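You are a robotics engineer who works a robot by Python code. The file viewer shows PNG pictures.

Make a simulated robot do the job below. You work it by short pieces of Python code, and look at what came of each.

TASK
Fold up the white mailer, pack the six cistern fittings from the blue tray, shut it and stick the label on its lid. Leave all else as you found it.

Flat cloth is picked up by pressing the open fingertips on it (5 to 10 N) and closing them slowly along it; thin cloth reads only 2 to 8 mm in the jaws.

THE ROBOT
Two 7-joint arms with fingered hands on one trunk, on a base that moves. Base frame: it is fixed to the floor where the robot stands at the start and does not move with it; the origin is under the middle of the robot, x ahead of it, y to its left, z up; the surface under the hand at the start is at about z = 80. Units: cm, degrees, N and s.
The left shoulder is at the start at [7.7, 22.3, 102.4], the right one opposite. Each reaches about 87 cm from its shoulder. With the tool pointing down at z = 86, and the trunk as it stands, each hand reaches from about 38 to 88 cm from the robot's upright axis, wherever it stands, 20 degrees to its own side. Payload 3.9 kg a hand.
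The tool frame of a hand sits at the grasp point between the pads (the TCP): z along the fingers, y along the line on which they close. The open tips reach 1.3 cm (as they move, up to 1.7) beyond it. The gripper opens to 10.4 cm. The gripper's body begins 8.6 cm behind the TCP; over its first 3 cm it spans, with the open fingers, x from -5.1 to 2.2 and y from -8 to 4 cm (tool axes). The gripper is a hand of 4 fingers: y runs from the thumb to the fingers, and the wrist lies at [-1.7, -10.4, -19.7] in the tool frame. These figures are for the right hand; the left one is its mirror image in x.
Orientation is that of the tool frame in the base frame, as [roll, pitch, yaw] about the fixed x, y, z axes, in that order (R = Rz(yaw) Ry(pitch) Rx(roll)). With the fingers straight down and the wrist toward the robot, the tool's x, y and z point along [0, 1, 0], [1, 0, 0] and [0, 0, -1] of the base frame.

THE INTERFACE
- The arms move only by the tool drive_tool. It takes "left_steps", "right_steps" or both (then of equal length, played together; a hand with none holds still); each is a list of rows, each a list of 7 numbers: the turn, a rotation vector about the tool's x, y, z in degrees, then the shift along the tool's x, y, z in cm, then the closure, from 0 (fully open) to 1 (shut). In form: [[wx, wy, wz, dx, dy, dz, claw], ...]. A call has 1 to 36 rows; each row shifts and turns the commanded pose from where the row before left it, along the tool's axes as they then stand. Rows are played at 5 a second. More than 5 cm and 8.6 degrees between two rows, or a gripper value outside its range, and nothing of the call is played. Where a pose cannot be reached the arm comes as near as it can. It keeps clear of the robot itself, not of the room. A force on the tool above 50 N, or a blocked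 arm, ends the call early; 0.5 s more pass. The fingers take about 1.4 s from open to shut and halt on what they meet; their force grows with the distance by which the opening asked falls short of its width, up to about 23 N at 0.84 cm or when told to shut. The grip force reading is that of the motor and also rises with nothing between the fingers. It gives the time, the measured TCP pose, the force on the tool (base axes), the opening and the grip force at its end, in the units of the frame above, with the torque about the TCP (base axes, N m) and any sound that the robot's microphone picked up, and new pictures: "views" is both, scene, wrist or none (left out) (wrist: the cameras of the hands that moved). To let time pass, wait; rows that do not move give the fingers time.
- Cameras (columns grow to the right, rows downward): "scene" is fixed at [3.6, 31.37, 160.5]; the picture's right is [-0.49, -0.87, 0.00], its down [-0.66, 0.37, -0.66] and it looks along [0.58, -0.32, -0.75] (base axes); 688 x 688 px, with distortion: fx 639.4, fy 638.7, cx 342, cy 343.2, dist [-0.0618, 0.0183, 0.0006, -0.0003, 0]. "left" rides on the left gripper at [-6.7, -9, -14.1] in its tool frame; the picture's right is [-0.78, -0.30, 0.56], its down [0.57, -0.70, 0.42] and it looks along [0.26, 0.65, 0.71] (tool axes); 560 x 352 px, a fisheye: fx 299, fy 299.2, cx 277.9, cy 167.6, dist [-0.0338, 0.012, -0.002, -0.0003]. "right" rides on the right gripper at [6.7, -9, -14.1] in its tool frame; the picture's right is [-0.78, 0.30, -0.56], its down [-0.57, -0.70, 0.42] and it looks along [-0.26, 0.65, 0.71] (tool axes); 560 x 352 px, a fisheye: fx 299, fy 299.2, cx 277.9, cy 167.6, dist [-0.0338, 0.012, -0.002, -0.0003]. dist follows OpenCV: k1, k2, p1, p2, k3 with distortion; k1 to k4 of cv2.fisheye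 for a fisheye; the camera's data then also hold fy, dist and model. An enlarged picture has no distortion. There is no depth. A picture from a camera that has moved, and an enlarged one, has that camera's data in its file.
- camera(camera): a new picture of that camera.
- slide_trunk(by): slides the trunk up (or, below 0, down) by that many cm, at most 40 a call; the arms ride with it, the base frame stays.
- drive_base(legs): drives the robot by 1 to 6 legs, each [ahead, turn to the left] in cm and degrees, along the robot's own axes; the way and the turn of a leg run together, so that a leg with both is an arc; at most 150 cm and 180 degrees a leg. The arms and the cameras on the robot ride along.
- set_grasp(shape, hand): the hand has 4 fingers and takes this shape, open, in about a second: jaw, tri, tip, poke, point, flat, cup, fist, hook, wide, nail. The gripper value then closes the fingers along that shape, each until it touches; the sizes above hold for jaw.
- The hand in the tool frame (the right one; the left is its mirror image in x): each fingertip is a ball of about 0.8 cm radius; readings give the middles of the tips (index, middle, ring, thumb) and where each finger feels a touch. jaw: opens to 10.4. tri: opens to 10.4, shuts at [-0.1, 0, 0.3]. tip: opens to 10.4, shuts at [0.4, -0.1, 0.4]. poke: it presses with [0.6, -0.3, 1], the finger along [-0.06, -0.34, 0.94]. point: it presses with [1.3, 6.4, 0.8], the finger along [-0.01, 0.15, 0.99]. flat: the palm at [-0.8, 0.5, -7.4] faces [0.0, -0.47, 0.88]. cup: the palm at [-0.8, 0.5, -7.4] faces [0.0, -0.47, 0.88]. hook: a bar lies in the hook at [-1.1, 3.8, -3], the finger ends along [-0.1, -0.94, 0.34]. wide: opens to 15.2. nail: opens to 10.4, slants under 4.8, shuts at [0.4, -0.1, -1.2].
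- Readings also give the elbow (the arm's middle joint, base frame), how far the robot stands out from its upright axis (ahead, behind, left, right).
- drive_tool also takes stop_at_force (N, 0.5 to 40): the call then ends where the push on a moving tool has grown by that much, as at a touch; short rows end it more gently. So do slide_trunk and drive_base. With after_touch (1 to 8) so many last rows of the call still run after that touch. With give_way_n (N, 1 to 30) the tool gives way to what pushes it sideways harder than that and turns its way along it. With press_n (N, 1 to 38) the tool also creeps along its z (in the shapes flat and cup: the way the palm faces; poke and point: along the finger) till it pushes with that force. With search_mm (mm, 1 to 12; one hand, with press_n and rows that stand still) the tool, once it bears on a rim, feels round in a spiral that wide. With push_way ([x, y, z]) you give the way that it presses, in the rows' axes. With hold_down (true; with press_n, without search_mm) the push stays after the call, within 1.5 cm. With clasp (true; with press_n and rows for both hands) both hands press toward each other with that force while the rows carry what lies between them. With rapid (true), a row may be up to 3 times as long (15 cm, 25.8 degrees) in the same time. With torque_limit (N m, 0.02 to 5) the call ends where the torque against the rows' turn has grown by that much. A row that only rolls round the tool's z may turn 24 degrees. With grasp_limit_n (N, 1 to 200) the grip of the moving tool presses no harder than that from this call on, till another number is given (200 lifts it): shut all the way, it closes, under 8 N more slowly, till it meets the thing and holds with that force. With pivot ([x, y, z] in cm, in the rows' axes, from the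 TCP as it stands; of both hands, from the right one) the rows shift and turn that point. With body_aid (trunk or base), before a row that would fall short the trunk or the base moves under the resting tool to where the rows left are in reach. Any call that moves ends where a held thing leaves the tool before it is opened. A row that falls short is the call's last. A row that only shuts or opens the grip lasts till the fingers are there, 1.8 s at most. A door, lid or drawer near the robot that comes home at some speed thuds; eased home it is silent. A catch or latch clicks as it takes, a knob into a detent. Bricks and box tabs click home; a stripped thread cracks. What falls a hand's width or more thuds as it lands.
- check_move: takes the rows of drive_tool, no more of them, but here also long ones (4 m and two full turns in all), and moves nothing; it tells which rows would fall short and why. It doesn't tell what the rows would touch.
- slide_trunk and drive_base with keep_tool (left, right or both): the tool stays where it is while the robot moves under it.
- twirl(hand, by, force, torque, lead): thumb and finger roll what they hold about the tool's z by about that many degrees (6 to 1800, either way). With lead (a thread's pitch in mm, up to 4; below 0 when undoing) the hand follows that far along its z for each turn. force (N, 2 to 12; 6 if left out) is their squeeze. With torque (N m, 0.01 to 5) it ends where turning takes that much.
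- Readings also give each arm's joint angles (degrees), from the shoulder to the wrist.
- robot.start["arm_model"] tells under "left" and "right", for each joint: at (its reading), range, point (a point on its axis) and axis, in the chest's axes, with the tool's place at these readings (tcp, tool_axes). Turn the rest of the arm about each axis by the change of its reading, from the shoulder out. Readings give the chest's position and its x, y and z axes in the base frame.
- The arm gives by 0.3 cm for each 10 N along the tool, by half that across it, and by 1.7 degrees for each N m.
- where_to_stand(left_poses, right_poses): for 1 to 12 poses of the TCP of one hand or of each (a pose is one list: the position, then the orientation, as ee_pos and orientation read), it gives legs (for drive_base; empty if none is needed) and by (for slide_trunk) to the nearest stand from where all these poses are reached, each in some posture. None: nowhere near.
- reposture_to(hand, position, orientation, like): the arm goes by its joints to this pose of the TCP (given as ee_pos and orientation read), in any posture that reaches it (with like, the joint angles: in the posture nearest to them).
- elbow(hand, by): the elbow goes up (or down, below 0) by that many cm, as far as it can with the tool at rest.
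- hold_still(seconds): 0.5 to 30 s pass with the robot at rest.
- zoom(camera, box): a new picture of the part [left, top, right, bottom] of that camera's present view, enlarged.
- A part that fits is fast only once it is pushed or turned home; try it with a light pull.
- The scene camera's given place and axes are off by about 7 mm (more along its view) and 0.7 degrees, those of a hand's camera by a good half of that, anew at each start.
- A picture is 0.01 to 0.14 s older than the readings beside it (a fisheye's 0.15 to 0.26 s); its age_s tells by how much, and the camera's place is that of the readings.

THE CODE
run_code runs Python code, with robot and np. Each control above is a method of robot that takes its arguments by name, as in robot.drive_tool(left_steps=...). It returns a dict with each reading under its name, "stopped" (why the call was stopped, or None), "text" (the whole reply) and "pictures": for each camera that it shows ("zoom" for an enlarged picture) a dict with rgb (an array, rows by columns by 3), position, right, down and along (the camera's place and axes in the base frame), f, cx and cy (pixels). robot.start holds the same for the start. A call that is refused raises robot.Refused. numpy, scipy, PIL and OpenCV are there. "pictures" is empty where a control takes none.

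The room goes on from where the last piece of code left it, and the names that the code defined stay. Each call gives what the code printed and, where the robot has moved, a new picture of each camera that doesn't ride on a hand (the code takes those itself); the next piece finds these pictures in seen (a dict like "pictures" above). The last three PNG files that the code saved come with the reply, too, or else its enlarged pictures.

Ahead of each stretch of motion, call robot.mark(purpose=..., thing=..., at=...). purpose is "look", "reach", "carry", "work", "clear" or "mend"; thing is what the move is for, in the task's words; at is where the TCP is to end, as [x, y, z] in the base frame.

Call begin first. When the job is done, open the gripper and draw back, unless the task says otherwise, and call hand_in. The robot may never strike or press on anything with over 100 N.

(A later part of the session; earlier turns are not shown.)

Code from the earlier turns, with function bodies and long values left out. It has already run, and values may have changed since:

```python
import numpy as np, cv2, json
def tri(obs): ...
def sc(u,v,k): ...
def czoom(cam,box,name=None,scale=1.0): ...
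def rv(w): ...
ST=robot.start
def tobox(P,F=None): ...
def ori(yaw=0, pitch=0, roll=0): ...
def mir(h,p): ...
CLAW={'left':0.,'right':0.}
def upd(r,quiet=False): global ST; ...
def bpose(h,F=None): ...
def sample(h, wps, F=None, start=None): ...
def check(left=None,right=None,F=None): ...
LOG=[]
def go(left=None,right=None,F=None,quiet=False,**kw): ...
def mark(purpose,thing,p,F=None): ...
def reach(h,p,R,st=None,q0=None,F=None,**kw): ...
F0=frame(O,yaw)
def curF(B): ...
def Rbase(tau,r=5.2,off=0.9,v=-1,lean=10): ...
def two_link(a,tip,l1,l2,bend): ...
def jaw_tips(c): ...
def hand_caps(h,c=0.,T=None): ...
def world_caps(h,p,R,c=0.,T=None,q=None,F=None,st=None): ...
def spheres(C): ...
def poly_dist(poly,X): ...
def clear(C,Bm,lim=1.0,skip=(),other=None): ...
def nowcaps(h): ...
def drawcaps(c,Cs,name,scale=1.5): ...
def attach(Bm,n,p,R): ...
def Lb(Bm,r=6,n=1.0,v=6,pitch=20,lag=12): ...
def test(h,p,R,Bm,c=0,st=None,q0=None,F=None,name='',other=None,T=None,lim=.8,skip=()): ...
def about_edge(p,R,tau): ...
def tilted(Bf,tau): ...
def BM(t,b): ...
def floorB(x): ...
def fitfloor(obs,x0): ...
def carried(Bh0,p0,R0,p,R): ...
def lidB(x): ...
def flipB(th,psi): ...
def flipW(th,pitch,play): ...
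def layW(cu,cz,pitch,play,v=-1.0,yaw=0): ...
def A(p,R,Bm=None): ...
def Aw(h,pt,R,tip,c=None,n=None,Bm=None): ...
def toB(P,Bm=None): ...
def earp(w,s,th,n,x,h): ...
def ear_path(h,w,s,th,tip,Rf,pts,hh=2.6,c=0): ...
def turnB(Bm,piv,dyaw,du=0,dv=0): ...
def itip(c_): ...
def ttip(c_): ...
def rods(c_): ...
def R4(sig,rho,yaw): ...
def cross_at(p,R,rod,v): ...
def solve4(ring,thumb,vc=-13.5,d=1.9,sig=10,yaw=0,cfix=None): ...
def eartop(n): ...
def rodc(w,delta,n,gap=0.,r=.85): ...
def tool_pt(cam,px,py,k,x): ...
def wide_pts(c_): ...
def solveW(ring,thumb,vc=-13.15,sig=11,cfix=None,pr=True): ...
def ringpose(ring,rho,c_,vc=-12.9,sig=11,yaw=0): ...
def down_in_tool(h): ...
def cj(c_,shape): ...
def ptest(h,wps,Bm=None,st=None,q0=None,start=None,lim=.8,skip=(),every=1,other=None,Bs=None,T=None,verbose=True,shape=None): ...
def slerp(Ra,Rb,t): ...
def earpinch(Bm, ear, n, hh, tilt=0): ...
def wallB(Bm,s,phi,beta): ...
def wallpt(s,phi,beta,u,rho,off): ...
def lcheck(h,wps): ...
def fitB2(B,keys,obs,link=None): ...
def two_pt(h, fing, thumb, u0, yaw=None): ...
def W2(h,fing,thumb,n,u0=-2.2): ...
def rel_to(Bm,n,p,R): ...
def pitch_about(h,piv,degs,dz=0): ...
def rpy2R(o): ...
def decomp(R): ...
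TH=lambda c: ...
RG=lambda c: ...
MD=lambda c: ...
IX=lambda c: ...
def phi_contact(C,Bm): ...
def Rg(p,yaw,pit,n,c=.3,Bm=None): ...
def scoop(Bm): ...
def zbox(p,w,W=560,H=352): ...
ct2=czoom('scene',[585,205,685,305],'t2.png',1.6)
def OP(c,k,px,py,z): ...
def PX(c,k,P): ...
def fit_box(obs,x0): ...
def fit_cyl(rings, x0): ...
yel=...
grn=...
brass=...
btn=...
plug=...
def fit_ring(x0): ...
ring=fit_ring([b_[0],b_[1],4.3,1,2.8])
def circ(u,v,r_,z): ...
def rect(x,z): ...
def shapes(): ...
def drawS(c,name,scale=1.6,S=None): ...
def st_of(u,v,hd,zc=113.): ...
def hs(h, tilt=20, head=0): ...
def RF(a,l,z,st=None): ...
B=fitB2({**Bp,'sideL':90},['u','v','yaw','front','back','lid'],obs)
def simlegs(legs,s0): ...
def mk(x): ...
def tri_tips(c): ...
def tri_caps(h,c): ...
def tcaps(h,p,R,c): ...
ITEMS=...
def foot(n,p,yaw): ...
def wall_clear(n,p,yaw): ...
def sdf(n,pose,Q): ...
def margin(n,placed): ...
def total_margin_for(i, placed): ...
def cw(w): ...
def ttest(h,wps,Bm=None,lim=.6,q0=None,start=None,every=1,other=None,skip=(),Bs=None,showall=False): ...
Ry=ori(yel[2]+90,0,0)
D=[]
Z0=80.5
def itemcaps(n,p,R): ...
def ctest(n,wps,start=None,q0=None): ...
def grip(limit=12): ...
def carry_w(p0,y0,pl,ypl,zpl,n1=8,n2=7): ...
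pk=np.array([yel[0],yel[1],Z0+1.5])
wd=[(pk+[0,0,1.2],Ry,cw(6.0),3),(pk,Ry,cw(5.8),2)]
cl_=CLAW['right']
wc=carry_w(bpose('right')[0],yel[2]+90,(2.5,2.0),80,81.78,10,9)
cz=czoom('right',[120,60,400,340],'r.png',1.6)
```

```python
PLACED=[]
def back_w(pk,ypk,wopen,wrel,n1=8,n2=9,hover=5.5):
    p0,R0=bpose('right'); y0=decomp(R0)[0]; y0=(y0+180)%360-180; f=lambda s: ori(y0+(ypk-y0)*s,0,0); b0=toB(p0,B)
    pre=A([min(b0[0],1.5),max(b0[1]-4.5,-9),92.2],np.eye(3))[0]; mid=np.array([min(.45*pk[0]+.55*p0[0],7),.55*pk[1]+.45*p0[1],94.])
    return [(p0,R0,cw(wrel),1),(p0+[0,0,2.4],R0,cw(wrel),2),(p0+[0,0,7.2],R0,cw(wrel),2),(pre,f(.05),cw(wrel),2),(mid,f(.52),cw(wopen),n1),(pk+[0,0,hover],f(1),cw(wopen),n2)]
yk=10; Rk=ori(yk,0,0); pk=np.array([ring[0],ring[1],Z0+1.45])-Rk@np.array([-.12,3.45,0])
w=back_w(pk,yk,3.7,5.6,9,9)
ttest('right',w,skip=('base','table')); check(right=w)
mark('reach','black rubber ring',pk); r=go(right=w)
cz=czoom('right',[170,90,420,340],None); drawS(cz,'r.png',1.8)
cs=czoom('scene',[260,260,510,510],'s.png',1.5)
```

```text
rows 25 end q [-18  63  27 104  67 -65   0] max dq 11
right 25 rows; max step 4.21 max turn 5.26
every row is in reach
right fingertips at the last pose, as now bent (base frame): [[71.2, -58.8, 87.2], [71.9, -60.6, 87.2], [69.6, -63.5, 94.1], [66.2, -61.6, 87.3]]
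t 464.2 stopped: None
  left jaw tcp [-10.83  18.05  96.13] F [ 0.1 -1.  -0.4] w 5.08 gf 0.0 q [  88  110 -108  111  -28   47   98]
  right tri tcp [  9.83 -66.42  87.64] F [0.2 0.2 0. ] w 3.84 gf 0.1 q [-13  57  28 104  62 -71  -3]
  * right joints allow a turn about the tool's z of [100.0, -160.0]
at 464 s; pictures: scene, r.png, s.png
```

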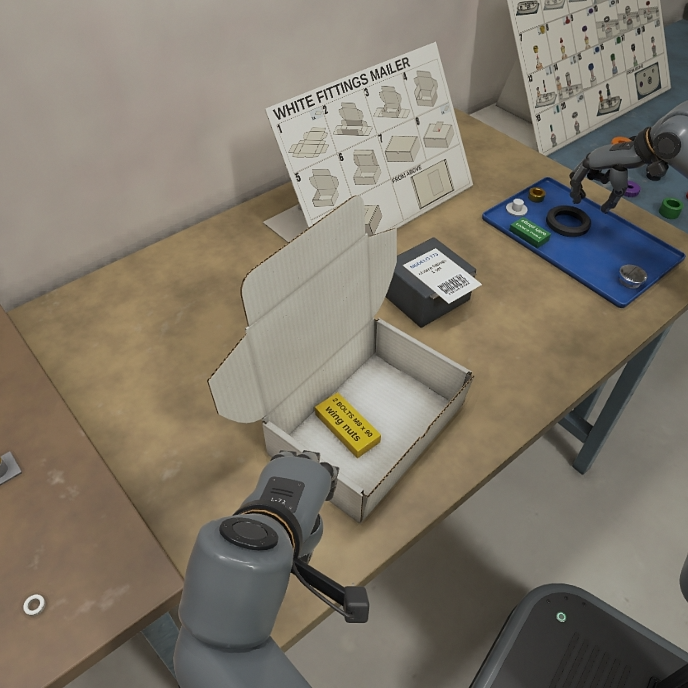

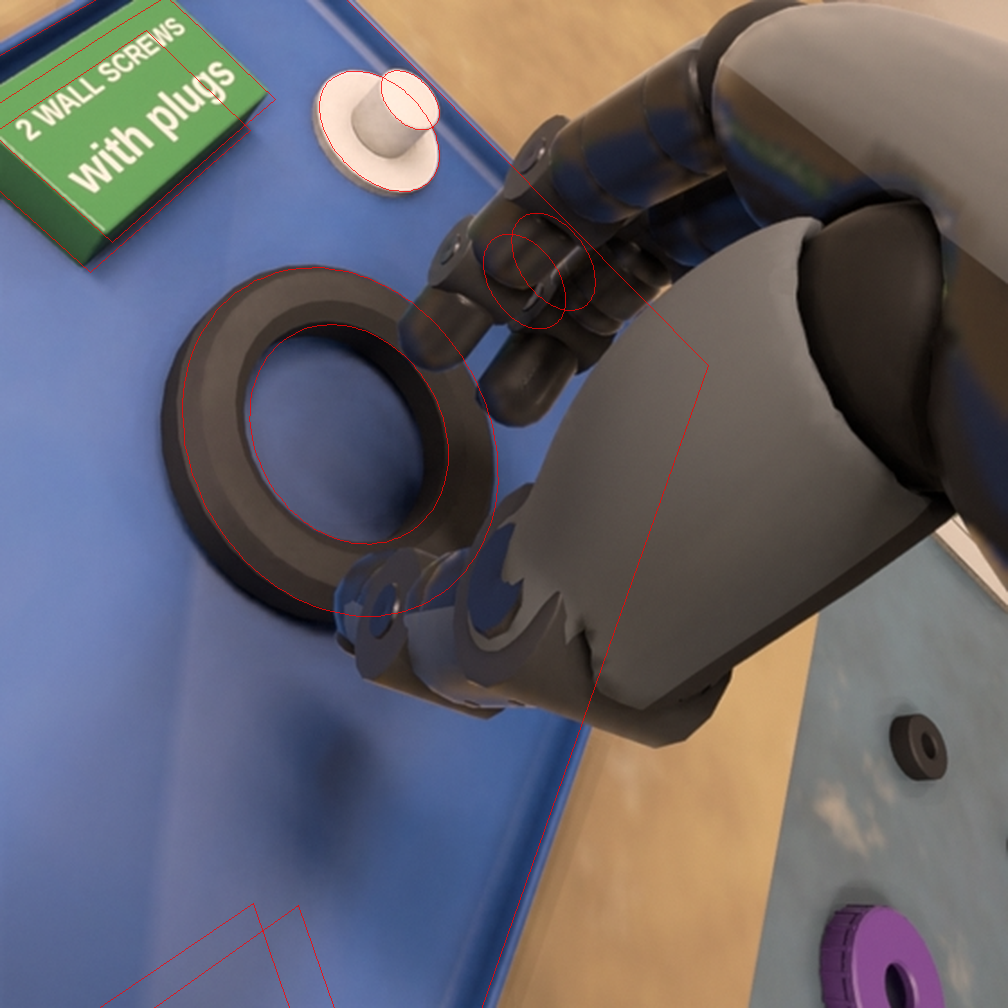

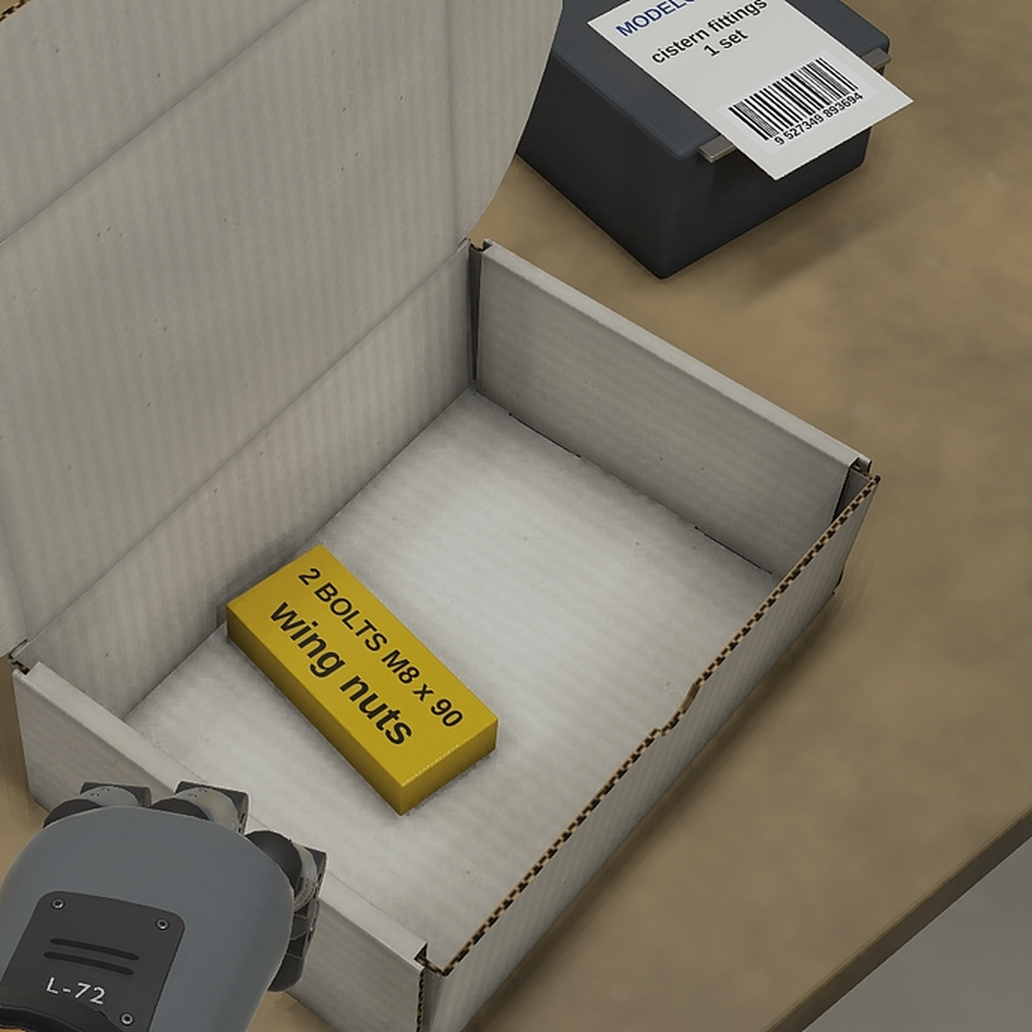

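```python
Yb=np.array([toB(OP(cs,1.5,px,py,82.2),B) for px,py in [(227,606),(319,545),(497,717),(404,785)]]); print(np.round(Yb,1),Yb.mean(0))
pk=pk+[-.1,.05,0]; ITEMS['ring']=(1.6,3.45,4.39,4.39,1,1.45)
wd=[(pk+[0,0,1.3],Rk,cw(3.7),3),(pk,Rk,cw(3.7),2)]
wc=carry_w(pk,yk,(0,-7),20,81.82,9,9)
cl_=CLAW['right']; CLAW['right']=cw(1.8); ctest('ring',[(a,b,cw(2.6),n) for a,b,c,n in wc],start=(pk,Rk)); CLAW['right']=cl_
mark('reach','black rubber ring',pk); go(right=wd,quiet=True); r=grip()
print(ST['right_fingertips'])
```

```text
[[ 7.7  3.3 82.2]
 [ 6.9 -1.  82.2]
 [-2.8  0.8 82.2]
 [-2.   5.1 82.2]] [ 2.4572174   2.05867833 82.2       ]
rows 28 end q [ 57  50 -76 118  30 -67  73] max dq 15
t 467.3 stopped: None
  left jaw tcp [-10.83  18.04  96.14] F [-0.2 -0.4  1.2] w 5.08 gf 0.1 q [  88  110 -108  111  -28   47   98]
  right tri tcp [  9.93 -66.53  81.81] F [-0.1 -0.5  0. ] w 1.29 gf 8.2 q [-14  53  24 100  59 -66  -6]
  * left_mean force [-0.24, -0.11, 0.13]
  * right_mean force [-0.31, -0.08, -0.05]
  * right_touch [[0.99, 0.59, 0.42], [-1.38, 0.74, 0.3], None, [-0.1, -1.07, 0.32]]
  * right joints allow a turn about the tool's z of [110.0, -120.0]
[[0.84, 1.04, 0.38], [-1.13, 1.32, 0.25], [-3.02, -0.64, -5.52], [0.01, -1.78, 0.32]]
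at 467 s; pictures: scene
```

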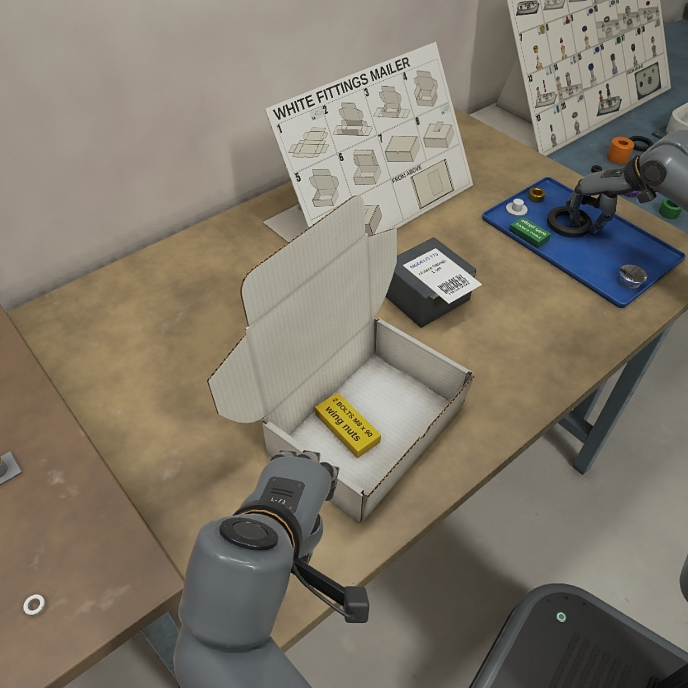

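```python
wc=carry_w(bpose('right')[0],yk,(0,-7),20,81.72,9,9)
P=sample('right',wc); check(right=wc)
mark('carry','black rubber ring into the mailer',wc[-1][0]); r=go(right=P[:11])
cs=czoom('scene',[440,130,640,330],'s.png',1.3)
```

```text
right 28 rows; max step 4.54 max turn 1.5
every row is in reach
right fingertips at the last pose, as now bent (base frame): [[52.1, -3.9, 81.4], [53.5, -5.2, 81.5], [53.3, -8.0, 87.3], [50.5, -6.5, 81.5]]
t 470.0 stopped: None
  left jaw tcp [-10.82  18.07  96.13] F [ 0.1  0.1 -0.7] w 5.08 gf 0.0 q [  88  110 -108  111  -28   47   98]
  right tri tcp [  6.2  -40.54  94.65] F [ 0.3 -0.8 -0.2] w 1.15 gf 12.1 q [ -1  61   8 135  54 -83  29]
  * right_touch [[0.93, 0.46, 0.3], [-1.27, 0.62, 0.35], None, [-0.08, -1.09, 0.29]]
  * right joints allow a turn about the tool's z of [120.0, -210.0]
at 470 s; pictures: scene, s.png
```

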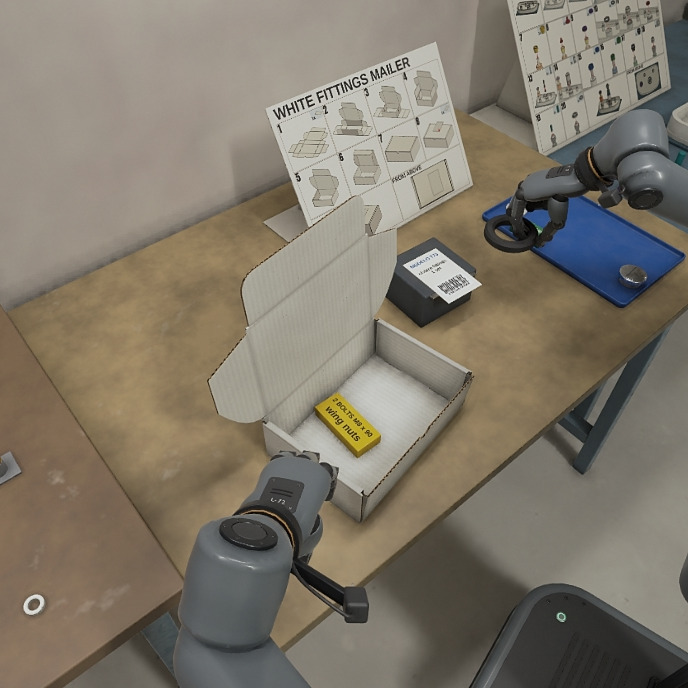

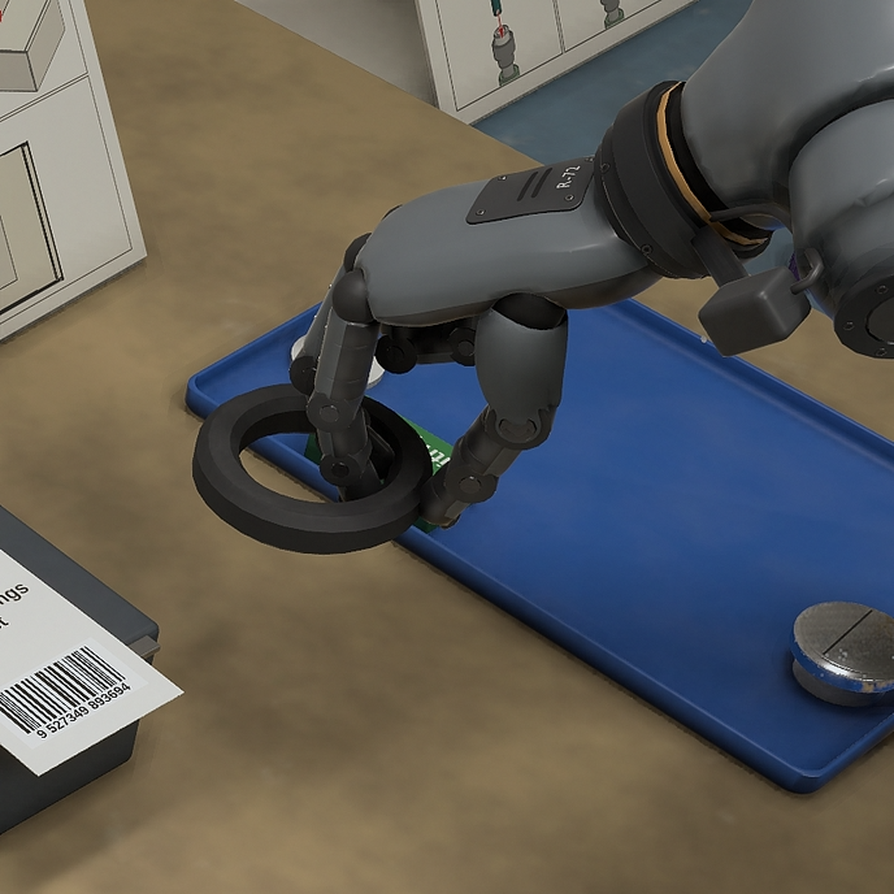

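```python
r=go(right=P[11:])
ok=ST['right_grip_width']>.7 and not r['stopped']
cs=czoom('scene',[260,260,510,510],'s.png',1.2)
if ok:
    yk=80; Rk=ori(yk,0,0); pk=np.array([btn[0],btn[1],82.25])-Rk@np.array([-.12,0,0])
    w=back_w(pk,yk,6.4,2.8,8,9,hover=4.5)
    ttest('right',w,skip=('base','table')); check(right=w)
    mark('reach','chrome button',pk); r=go(right=w)
    cz=czoom('right',[170,90,420,340],None); drawS(cz,'r.png',1.6)
    cs=czoom('scene',[260,260,510,510],'s2.png',1.5)
```

```text
t 473.7 stopped: None
  left jaw tcp [-10.84  18.05  96.14] F [ 0.7 -0.6 -1. ] w 5.08 gf 0.0 q [  88  110 -108  111  -28   47   97]
  right tri tcp [ 2.99 -9.01 81.82] F [ 0.  -0.8  2.1] w 1.08 gf 12.2 q [ 36  36 -54 116  21 -78  54]
  * right_touch [[0.89, 0.55, 0.42], [-1.29, 0.74, 0.46], None, [-0.1, -1.04, 0.27]]
  * right joints allow a turn about the tool's z of [60.0, -220.0]
rows 24 end q [-35  65  40 109 110 -88 -70] max dq 16
right 24 rows; max step 4.02 max turn 3.3
every row is in reach
right fingertips at the last pose, as now bent (base frame): [[52.5, -57.0, 86.3], [54.4, -56.8, 86.3], [56.3, -58.5, 93.3], [53.4, -59.7, 86.4]]
t 479.8 stopped: None
  left jaw tcp [-10.82  18.05  96.13] F [-0.2  0.1  0. ] w 5.08 gf 0.0 q [  88  110 -108  111  -28   47   97]
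  right tri tcp [ -4.94 -60.95  86.68] F [-1.1  0.5 -0.2] w 6.39 gf 0.1 q [-25  54  41 111 100 -99 -67]
  * right joints allow a turn about the tool's z of [150.0, -130.0]
at 480 s; pictures: scene, s.png, r.png, s2.png
```

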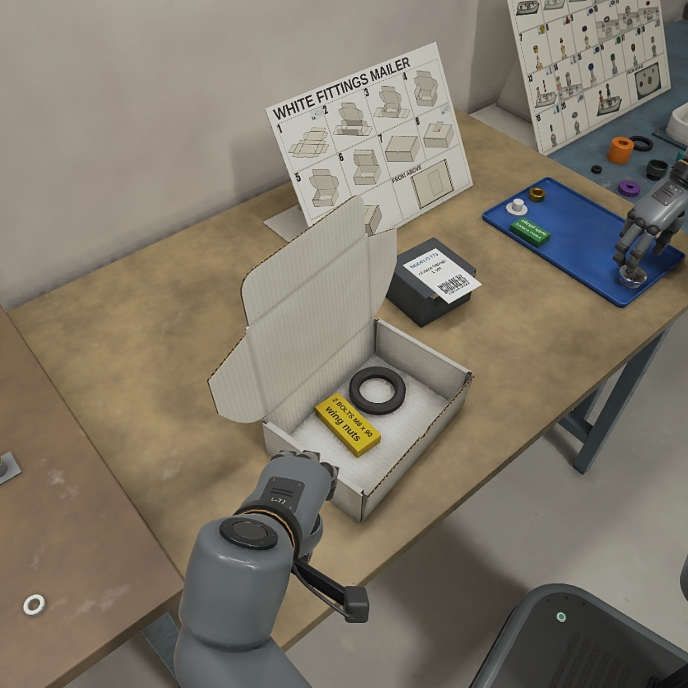

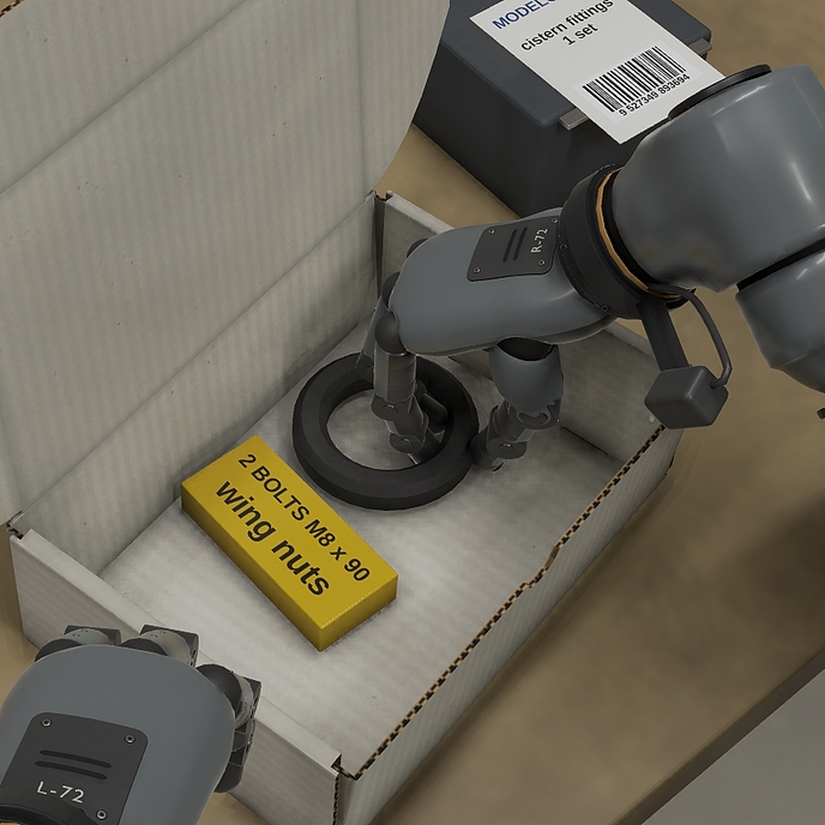

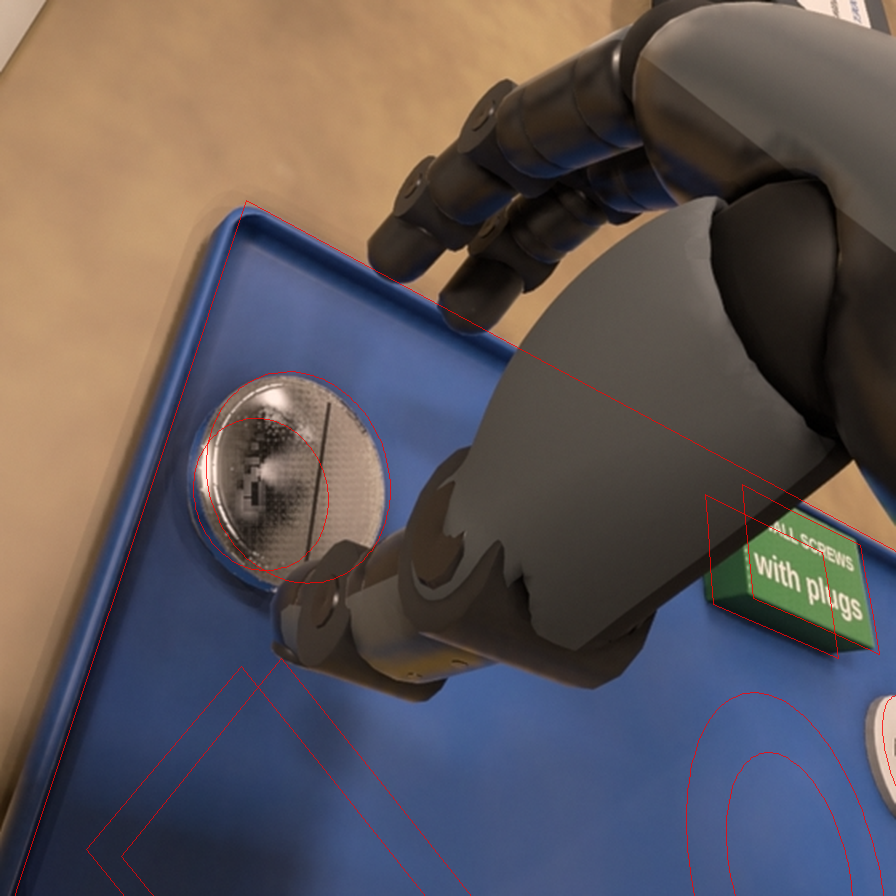

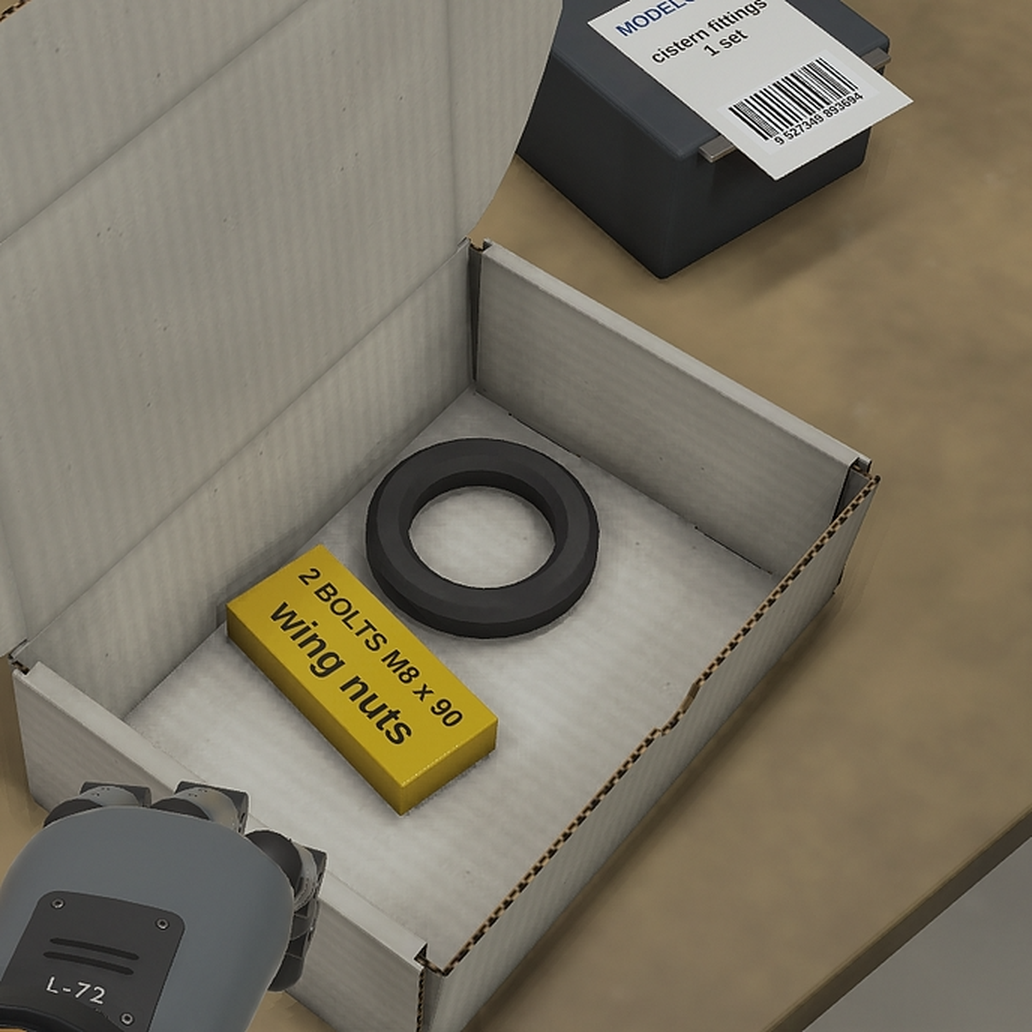

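```python
pk=pk+[-.2,-.05,0]; ITEMS['btn']=(4.94,0,2.47,2.47,1,1.8)
wd=[(pk+[0,0,1.2],Rk,cw(6.3),2),(pk,Rk,cw(6.2),2)]
wc=carry_w(pk,yk,(-3.9,-2.6),108,82.15,9,9)
cl_=CLAW['right']; CLAW['right']=cw(5); ctest('btn',[(a,b,cw(5.6),n) for a,b,c,n in wc],start=(pk,Rk)); CLAW['right']=cl_
mark('reach','chrome button',pk); go(right=wd,quiet=True); r=grip()
print(ST['right_fingertips'])
if 3.6<ST['right_grip_width']<5.3:
    wc=carry_w(bpose('right')[0],yk,(-3.9,-2.6),108,bpose('right')[0][2]-.1,9,9)
    check(right=wc); mark('carry','chrome button into the mailer',wc[-1][0]); r=go(right=wc)
cs=czoom('scene',[260,260,510,510],'s.png',1.2)
cz=czoom('right',[120,60,400,340],'r.png',1.4)
```

```text
rows 28 end q [ 59  41 -61 100  95 -64 -44] max dq 12
t 482.3 stopped: None
  left jaw tcp [-10.83  18.05  96.13] F [-0.3 -0.3  0.4] w 5.08 gf 0.1 q [  88  110 -108  111  -28   47   97]
  right tri tcp [ -5.19 -61.08  82.41] F [ 0.7 -0.6  0. ] w 4.37 gf 11.2 q [-25  52  36 108  96 -96 -71]
  * left_mean force [0.05, 0.08, 0.01]
  * right_mean force [0.16, 0.06, -0.09]
  * right_touch [[0.67, 1.87, 0.39], None, None, [-0.08, -2.83, 0.3]]
  * right joints allow a turn about the tool's z of [320.0, -130.0]
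[[0.93, 2.47, 0.32], [-1.1, 3.0, 0.39], [-3.02, -0.78, -5.45], [-0.04, -3.49, 0.27]]
right 28 rows; max step 3.7 max turn 2.61
every row is in reach
right fingertips at the last pose, as now bent (base frame): [[44.2, -1.4, 81.9], [45.5, 0.3, 81.9], [49.2, -1.4, 87.8], [48.7, -5.5, 82.0]]
t 488.4 stopped: None
  left jaw tcp [-10.82  18.07  96.12] F [ 0.6  0.6 -0.1] w 5.08 gf 0.0 q [  88  110 -108  111  -27   47   97]
  right tri tcp [-1.47 -5.36 82.45] F [ 0.   0.2 -0.2] w 4.07 gf 11.5 q [ 46  31 -45 100  81 -78 -44]
  * right_touch [[0.68, 1.99, 0.4], [-0.98, 2.28, 0.28], None, [-0.13, -2.62, 0.29]]
  * right joints allow a turn about the tool's z of [140.0, -150.0]
at 488 s; pictures: scene, s.png, r.png
```

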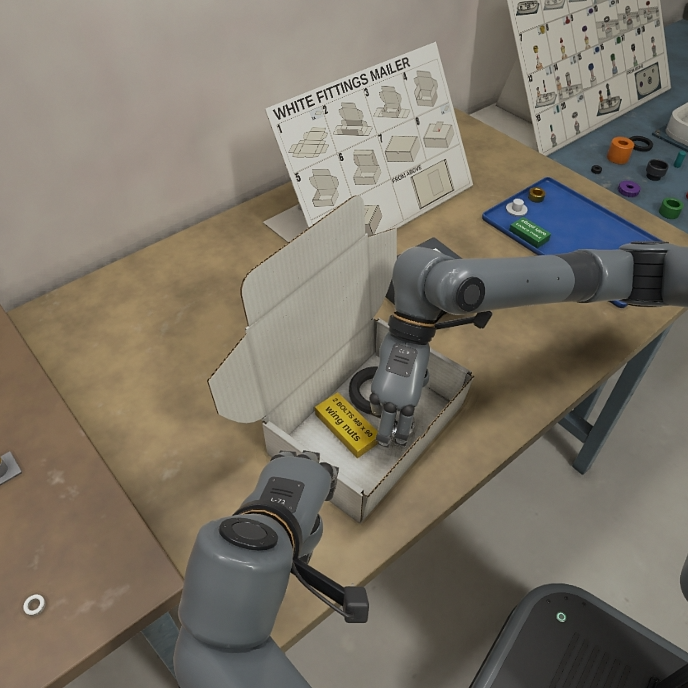

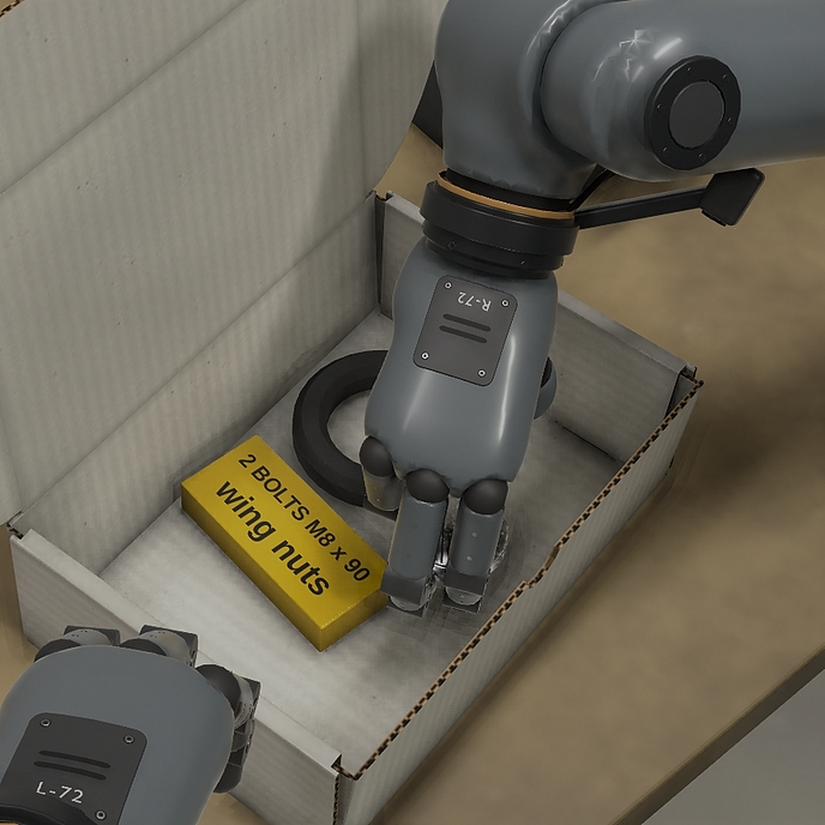

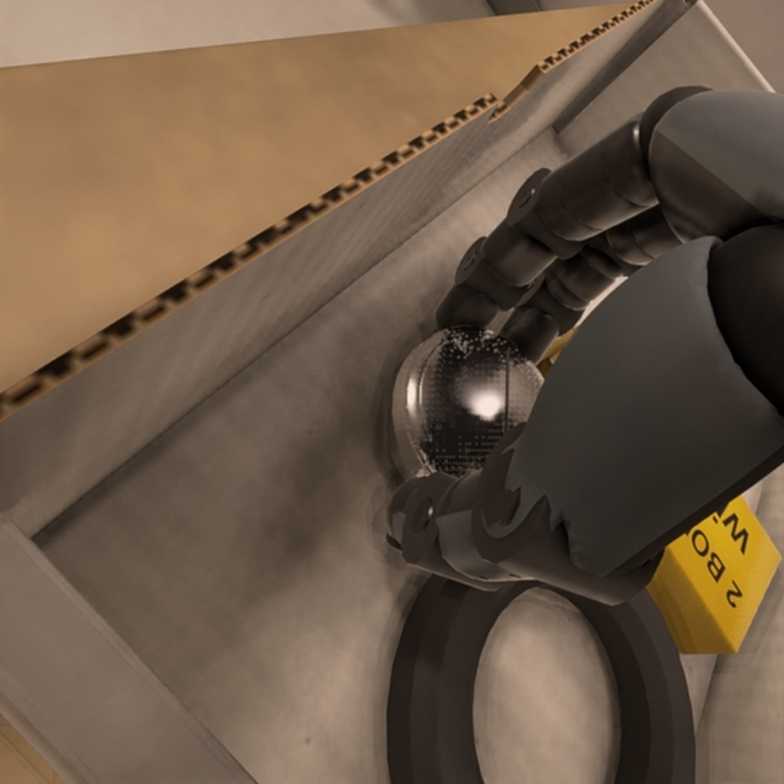

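```python
def back_w(pk,ypk,wopen,wrel,n1=8,n2=9,hover=5.5,dz=0.,f1=.05):
    p0,R0=bpose('right'); p0=p0+[0,0,dz]; y0=decomp(R0)[0]; y0=(y0+180)%360-180; f=lambda s: ori(y0+(ypk-y0)*s,0,0); b0=toB(p0,B)
    pre=A([min(b0[0],1.5),max(b0[1]-4.5,-9),92.2],np.eye(3))[0]; mid=np.array([min(.45*pk[0]+.55*p0[0],7),.55*pk[1]+.45*p0[1],94.])
    return ([(p0,R0,1,1)] if dz else [])+[(p0,R0,cw(wrel),1),(p0+[0,0,2.4],R0,cw(wrel),2),(p0+[0,0,7.2],R0,cw(wrel),2),(pre,f(f1),cw(wrel),2),(mid,f(.52),cw(wopen),n1),(pk+[0,0,hover],f(1),cw(wopen),n2)]
for yk in (55,68):
    Rk=ori(yk,0,0); pk=np.array([plug[0]-.15,plug[1],82.3])-Rk@np.array([-.15,0,0])
    w=back_w(pk,yk,3.5,5.7,8,9,hover=4.5,dz=-.2)
    ttest('right',w+[(pk,Rk,None,3)],skip=('base','table')); check(right=w+[(pk,Rk,None,3)])
```

```text
rows 28 end q [ 42  63 -21  42  98 -75 -67] max dq 10
right 28 rows; max step 4.42 max turn 4.5
every row is in reach
right fingertips at the last pose, as now bent (base frame): [[80.7, -50.7, 81.7], [82.7, -51.2, 81.8], [83.1, -54.9, 88.6], [79.2, -56.2, 81.8]]
24 [ 22.4 -61.4  86.8] [ 60  59 -22  21  91 -89 -86] SHORT 0.2 0.6 | 
25 [ 22.4 -61.4  85.2] [ 58  58 -22  21  91 -87 -86] SHORT 0.3 0.9 | 
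26 [ 22.4 -61.4  83.4] [ 57  57 -21  21  91 -86 -87] SHORT 0.4 1.3 | 
27 [ 22.4 -61.4  82.3] [ 56  56 -21  20  91 -85 -88] SHORT 0.5 1.6 | 
rows 28 end q [ 56  56 -21  20  91 -85 -88] max dq 17
right 28 rows; max step 4.42 max turn 3.58
right hand would fall short: row 25, 27 (row 25: the arm is stretched; short by 1.1 cm and 0.0 degrees; the last pose is in reach with the trunk moved by -10.0 cm; with body_aid the robot looks for a place from which the rows are in reach)
right fingertips at the last pose, as now bent (base frame): [[80.1, -50.7, 81.7], [82.1, -50.8, 81.8], [83.4, -54.3, 88.6], [79.9, -56.5, 81.8]]
at 488 s; pictures: scene
```

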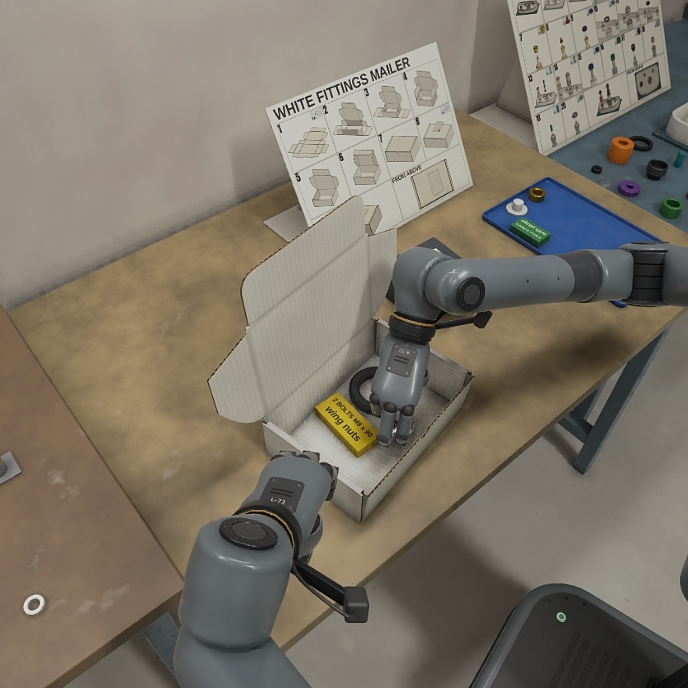

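```python
yk=56; Rk=ori(yk,0,0); pk=np.array([plug[0]-.15,plug[1],82.35])-Rk@np.array([-.15,.2,0])
w=back_w(pk,yk,3.3,5.7,8,9,hover=4,dz=-.2)
mark('reach','white plug',pk); r=go(right=w)
cz=czoom('right',[170,90,420,340],None); drawS(cz,'r.png',1.8)
cs=czoom('scene',[260,260,510,510],'s2.png',1.2)
```

```text
t 494.8 stopped: None
  left jaw tcp [-10.84  18.05  96.14] F [1.1 0.3 0.3] w 5.08 gf 0.0 q [  88  110 -108  111  -28   47   98]
  right tri tcp [ 22.44 -61.73  86.1 ] F [-0.3 -0.7 -0.3] w 3.26 gf 0.0 q [ 42  62  -9  45  87 -83 -65]
  * right joints allow a turn about the tool's z of [170.0, 0.0]
at 495 s; pictures: scene, r.png, s2.png
```

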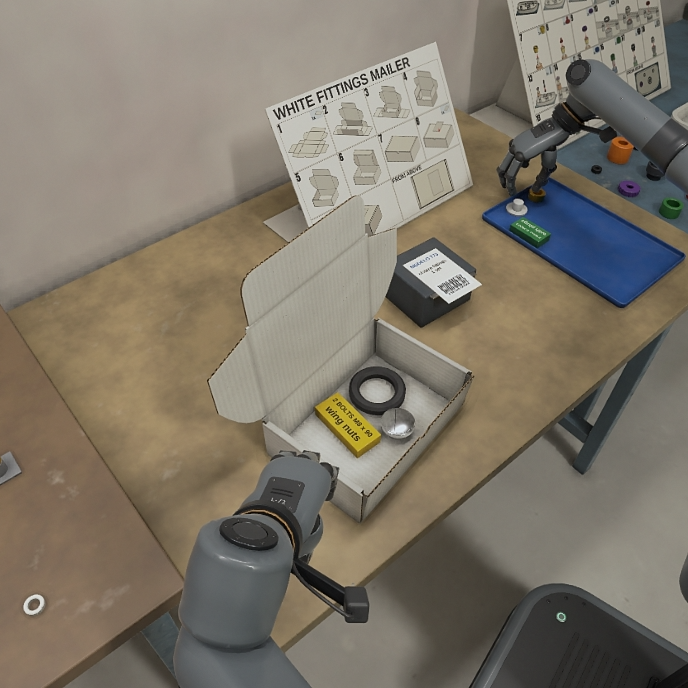

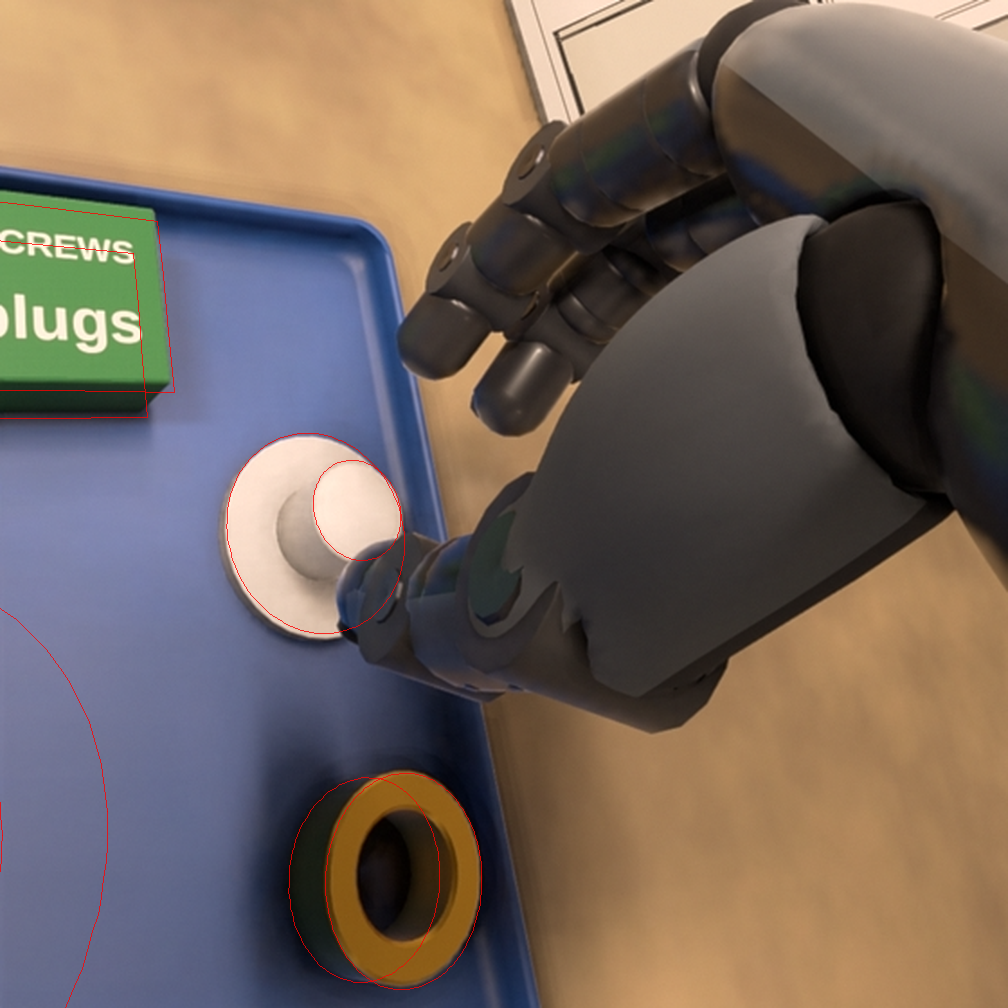

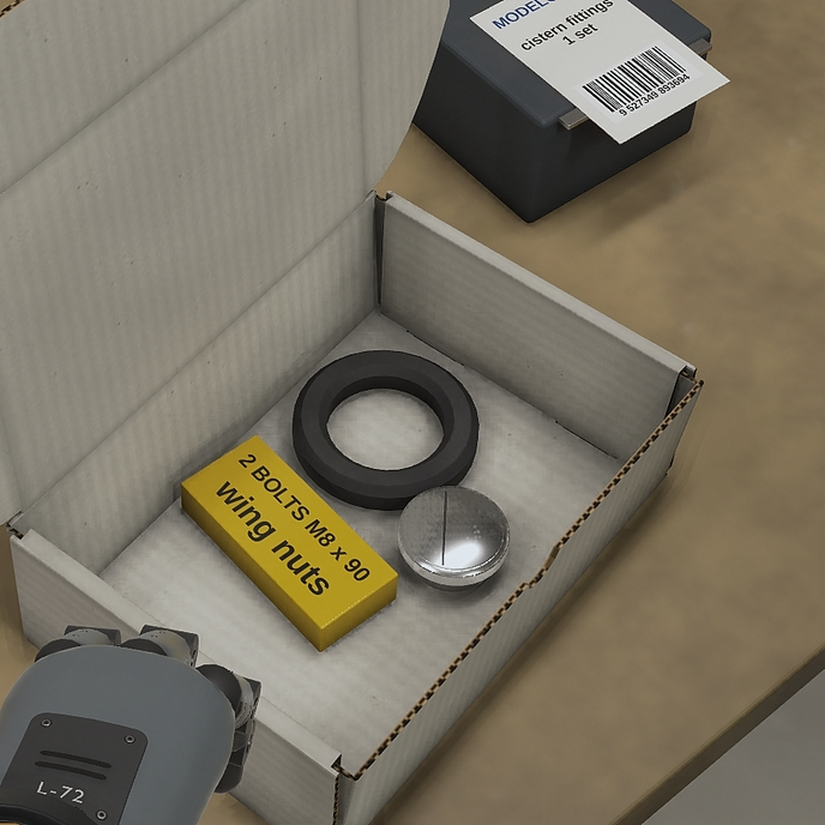

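```python
print('rim',OP(cz,1.8,412,380,81.6),OP(cz,1.8,522,920,81.6)); grn[1]+=.2; grn[0]-=.1
def LF(h,r_,l,f,tip,c,n,tilt=20,head=0,Bm=None):
    # pose with the given tip at r_ up the lid, l outboard of the flap's crease, f in front of the lid
    k=1 if h=='left' else -1; Bm=Bm or B
    z=np.array([0,-k,0.]); y=np.array([0,0,-1.]); R=np.c_[np.cross(y,z),y,z]
    R=rv(np.array([1.,0,0])*np.radians(k*head))@rv(np.array([0,0,1.])*np.radians(-k*tilt))@R
    p=np.array([16.2+r_,k*(11.72+l),f])-R@mir(h,tip); return (*attach(Bm,'lid',p,R),c,n)
TT=lambda c: jaw_tips(c)[3]
for head,tilt in [(20,25),(30,35)]:
    wait=LF('left',9,11,-2,TT(.1),.1,9,tilt,head); print(np.round(wait[0],1),np.round(wait[1],2))
    wl=[(np.array([-3,27,98.]),slerp(bpose('left')[1],wait[1],.45),.3,7),wait]
    q,P=ttest('left',wl,showall=True,every=3); check(left=wl)
```

```text
rim [ 25.43561319 -58.19116339  81.6       ] [ 25.59958576 -69.57419516  81.6       ]
[14.  25.4 96.2] [[-0.3   0.85  0.42]
 [ 0.35  0.51 -0.79]
 [-0.89 -0.09 -0.45]]
0 [-10.2  18.9  96.3] [ 74 109 -94 109 -25  48  98]  | 
3 [-7.1 23.9 97.3] [ 57 104 -79  97 -14  51 106]  | 
6 [-3. 27. 98.] [ 55  98 -78  87  -6  50 119]  | 
9 [ 2.9 26.6 97.6] [ 64  92 -89  84   4  40 131]  | 
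12 [ 9.8 25.9 96.8] [  75   83 -103   82   22   29  137]  | 
15 [14.  25.4 96.2] [  81   77 -110   80   37   22  138]  | 
rows 16 end q [  81   77 -110   80   37   22  138] max dq 8
left 16 rows; max step 2.39 max turn 7.62
every row is in reach
left fingertips at the last pose, as now bent (base frame): [[59.2, 32.1, 96.6], [58.5, 32.7, 94.8], [57.5, 33.5, 93.1], [53.8, 28.0, 96.4]]
[13.5 26.1 96.3] [[-0.45  0.75  0.48]
 [ 0.42  0.65 -0.63]
 [-0.79 -0.08 -0.61]]
0 [-10.2  18.9  96.3] [ 74 109 -94 110 -25  47  99]  | 
3 [-7.1 23.9 97.3] [ 57 106 -79 100 -15  47 107]  | 
6 [-3. 27. 98.] [ 55 102 -78  93  -9  41 122]  | 
9 [ 2.7 26.8 97.6] [ 70  97 -94  92  -3  28 137]  | 
12 [ 9.4 26.4 96.8] [  90   87 -117   92   21   12  139]  | 
15 [13.5 26.1 96.3] [  83   82 -101   95   79   -8   94]  | 
rows 16 end q [  83   82 -101   95   79   -8   94] max dq 30
left 16 rows; max step 2.3 max turn 7.84
every row is in reach
left fingertips at the last pose, as now bent (base frame): [[58.3, 33.1, 96.5], [57.2, 33.8, 94.9], [55.9, 34.7, 93.5], [53.6, 28.3, 96.4]]
at 495 s; pictures: scene
```

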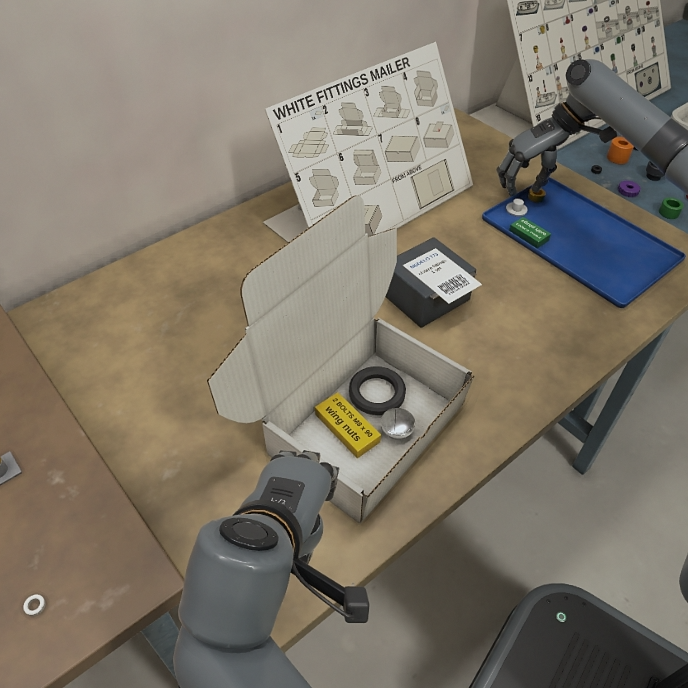

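```python
def cg(gap): return float(np.clip((12.03-gap)/10.4,0,1))
def flap_w(h,Bm=None,tilt=22):
    T=[(8.7,5.3,-1.6,11,18,4),(8.7,5.2,2.4,11,15,3),(8.7,4.2,5.4,11,10,3),(9.2,2,6.5,10,5,2),(10,-.6,6,8.6,0,2),(11,-3.5,4.3,5.8,-3,3),(11.4,-4.8,1.9,2.8,-6,3)]
    return [LF(h,r_,l,f,TT(cg(g)),cg(g),n,tilt,hd,Bm) for r_,l,f,g,hd,n in T]
wait=LF('left',8.7,11,-2,TT(.1),.1,9,22,20)
wl=[(np.array([-3,27,98.]),slerp(bpose('left')[1],wait[1],.45),.3,7),wait]
lcheck('left',wl+flap_w('left'))
q,P=ttest('left',wl+flap_w('left'),showall=True,every=2,skip=('dustL',))
OLw=world_caps('left',wait[0],wait[1],.1,None,reach('left',wait[0],wait[1],q0=[81,77,-110,80,37,22,138])[0])
```

```text
every row is in reach
left fingertips at the last pose, as now bent (base frame): [[59.3, 11.5, 99.9], [58.9, 12.2, 97.9], [58.4, 13.2, 96.1], [52.7, 10.1, 99.6]]
0 [-10.2  18.9  96.3] [ 74 109 -94 109 -24  48  98]  | 
2 [-8.3 22.1 97. ] [ 60 106 -82 101 -17  51 102]  | 
4 [-5.8 25.4 97.7] [ 55 102 -77  92 -10  53 110]  | 
6 [-3. 27. 98.] [ 55  98 -78  86  -5  51 118]  | 
8 [ 0.7 26.9 97.7] [ 59  93 -84  84   2  45 126]  | 
10 [ 5.5 26.7 97.1] [ 66  88 -93  82  13  37 132]  | 
12 [10.1 26.3 96.4] [  73   82 -102   81   27   29  135]  | 
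14 [13.3 25.7 96. ] [  76   78 -106   80   38   24  135]  | 
16 [14.3 24.3 95.9] [  78   76 -107   82   42   22  133]  | 
18 [14.7 20.7 95.9] [  78   76 -105   87   47   17  128]  | 
20 [14.  19.1 96. ] [  78   77 -105   90   48   16  126]  | 
22 [11.  18.4 96.3] [  77   82 -104   96   45   17  126]  | 
24 [ 9.2 17.3 96.5] [  77   84 -104   98   40   20  129]  | 
26 [ 7.9 15.1 96.9] [  78   85 -105  100   36   23  132]  | 
28 [ 7.7 12.  97.7] [  80   82 -107   99   32   26  135]  | 
30 [ 8.3  9.4 98.5] [  83   79 -109   98   30   27  137]  | 
32 [ 9.   7.6 99.1] [  86   77 -110   97   31   28  138]  | idxT/lid:0.6
33 [ 9.4  7.2 99.2] [  86   75 -111   95   30   29  139]  | idxT/lid:0.3 midT/lid:0.4 ringT/lid:0.4
34 [ 9.9  6.8 99.3] [  87   74 -111   93   30   31  140]  | idxT/lid:0.1 midT/lid:0.1 ringT/lid:0.2
35 [10.1  6.6 99.4] [  87   73 -112   92   30   32  140]  | idxT/lid:-0.1 midT/lid:0.0 ringT/lid:0.1
rows 36 end q [  87   73 -112   92   30   32  140] max dq 8
at 495 s; pictures: scene
```

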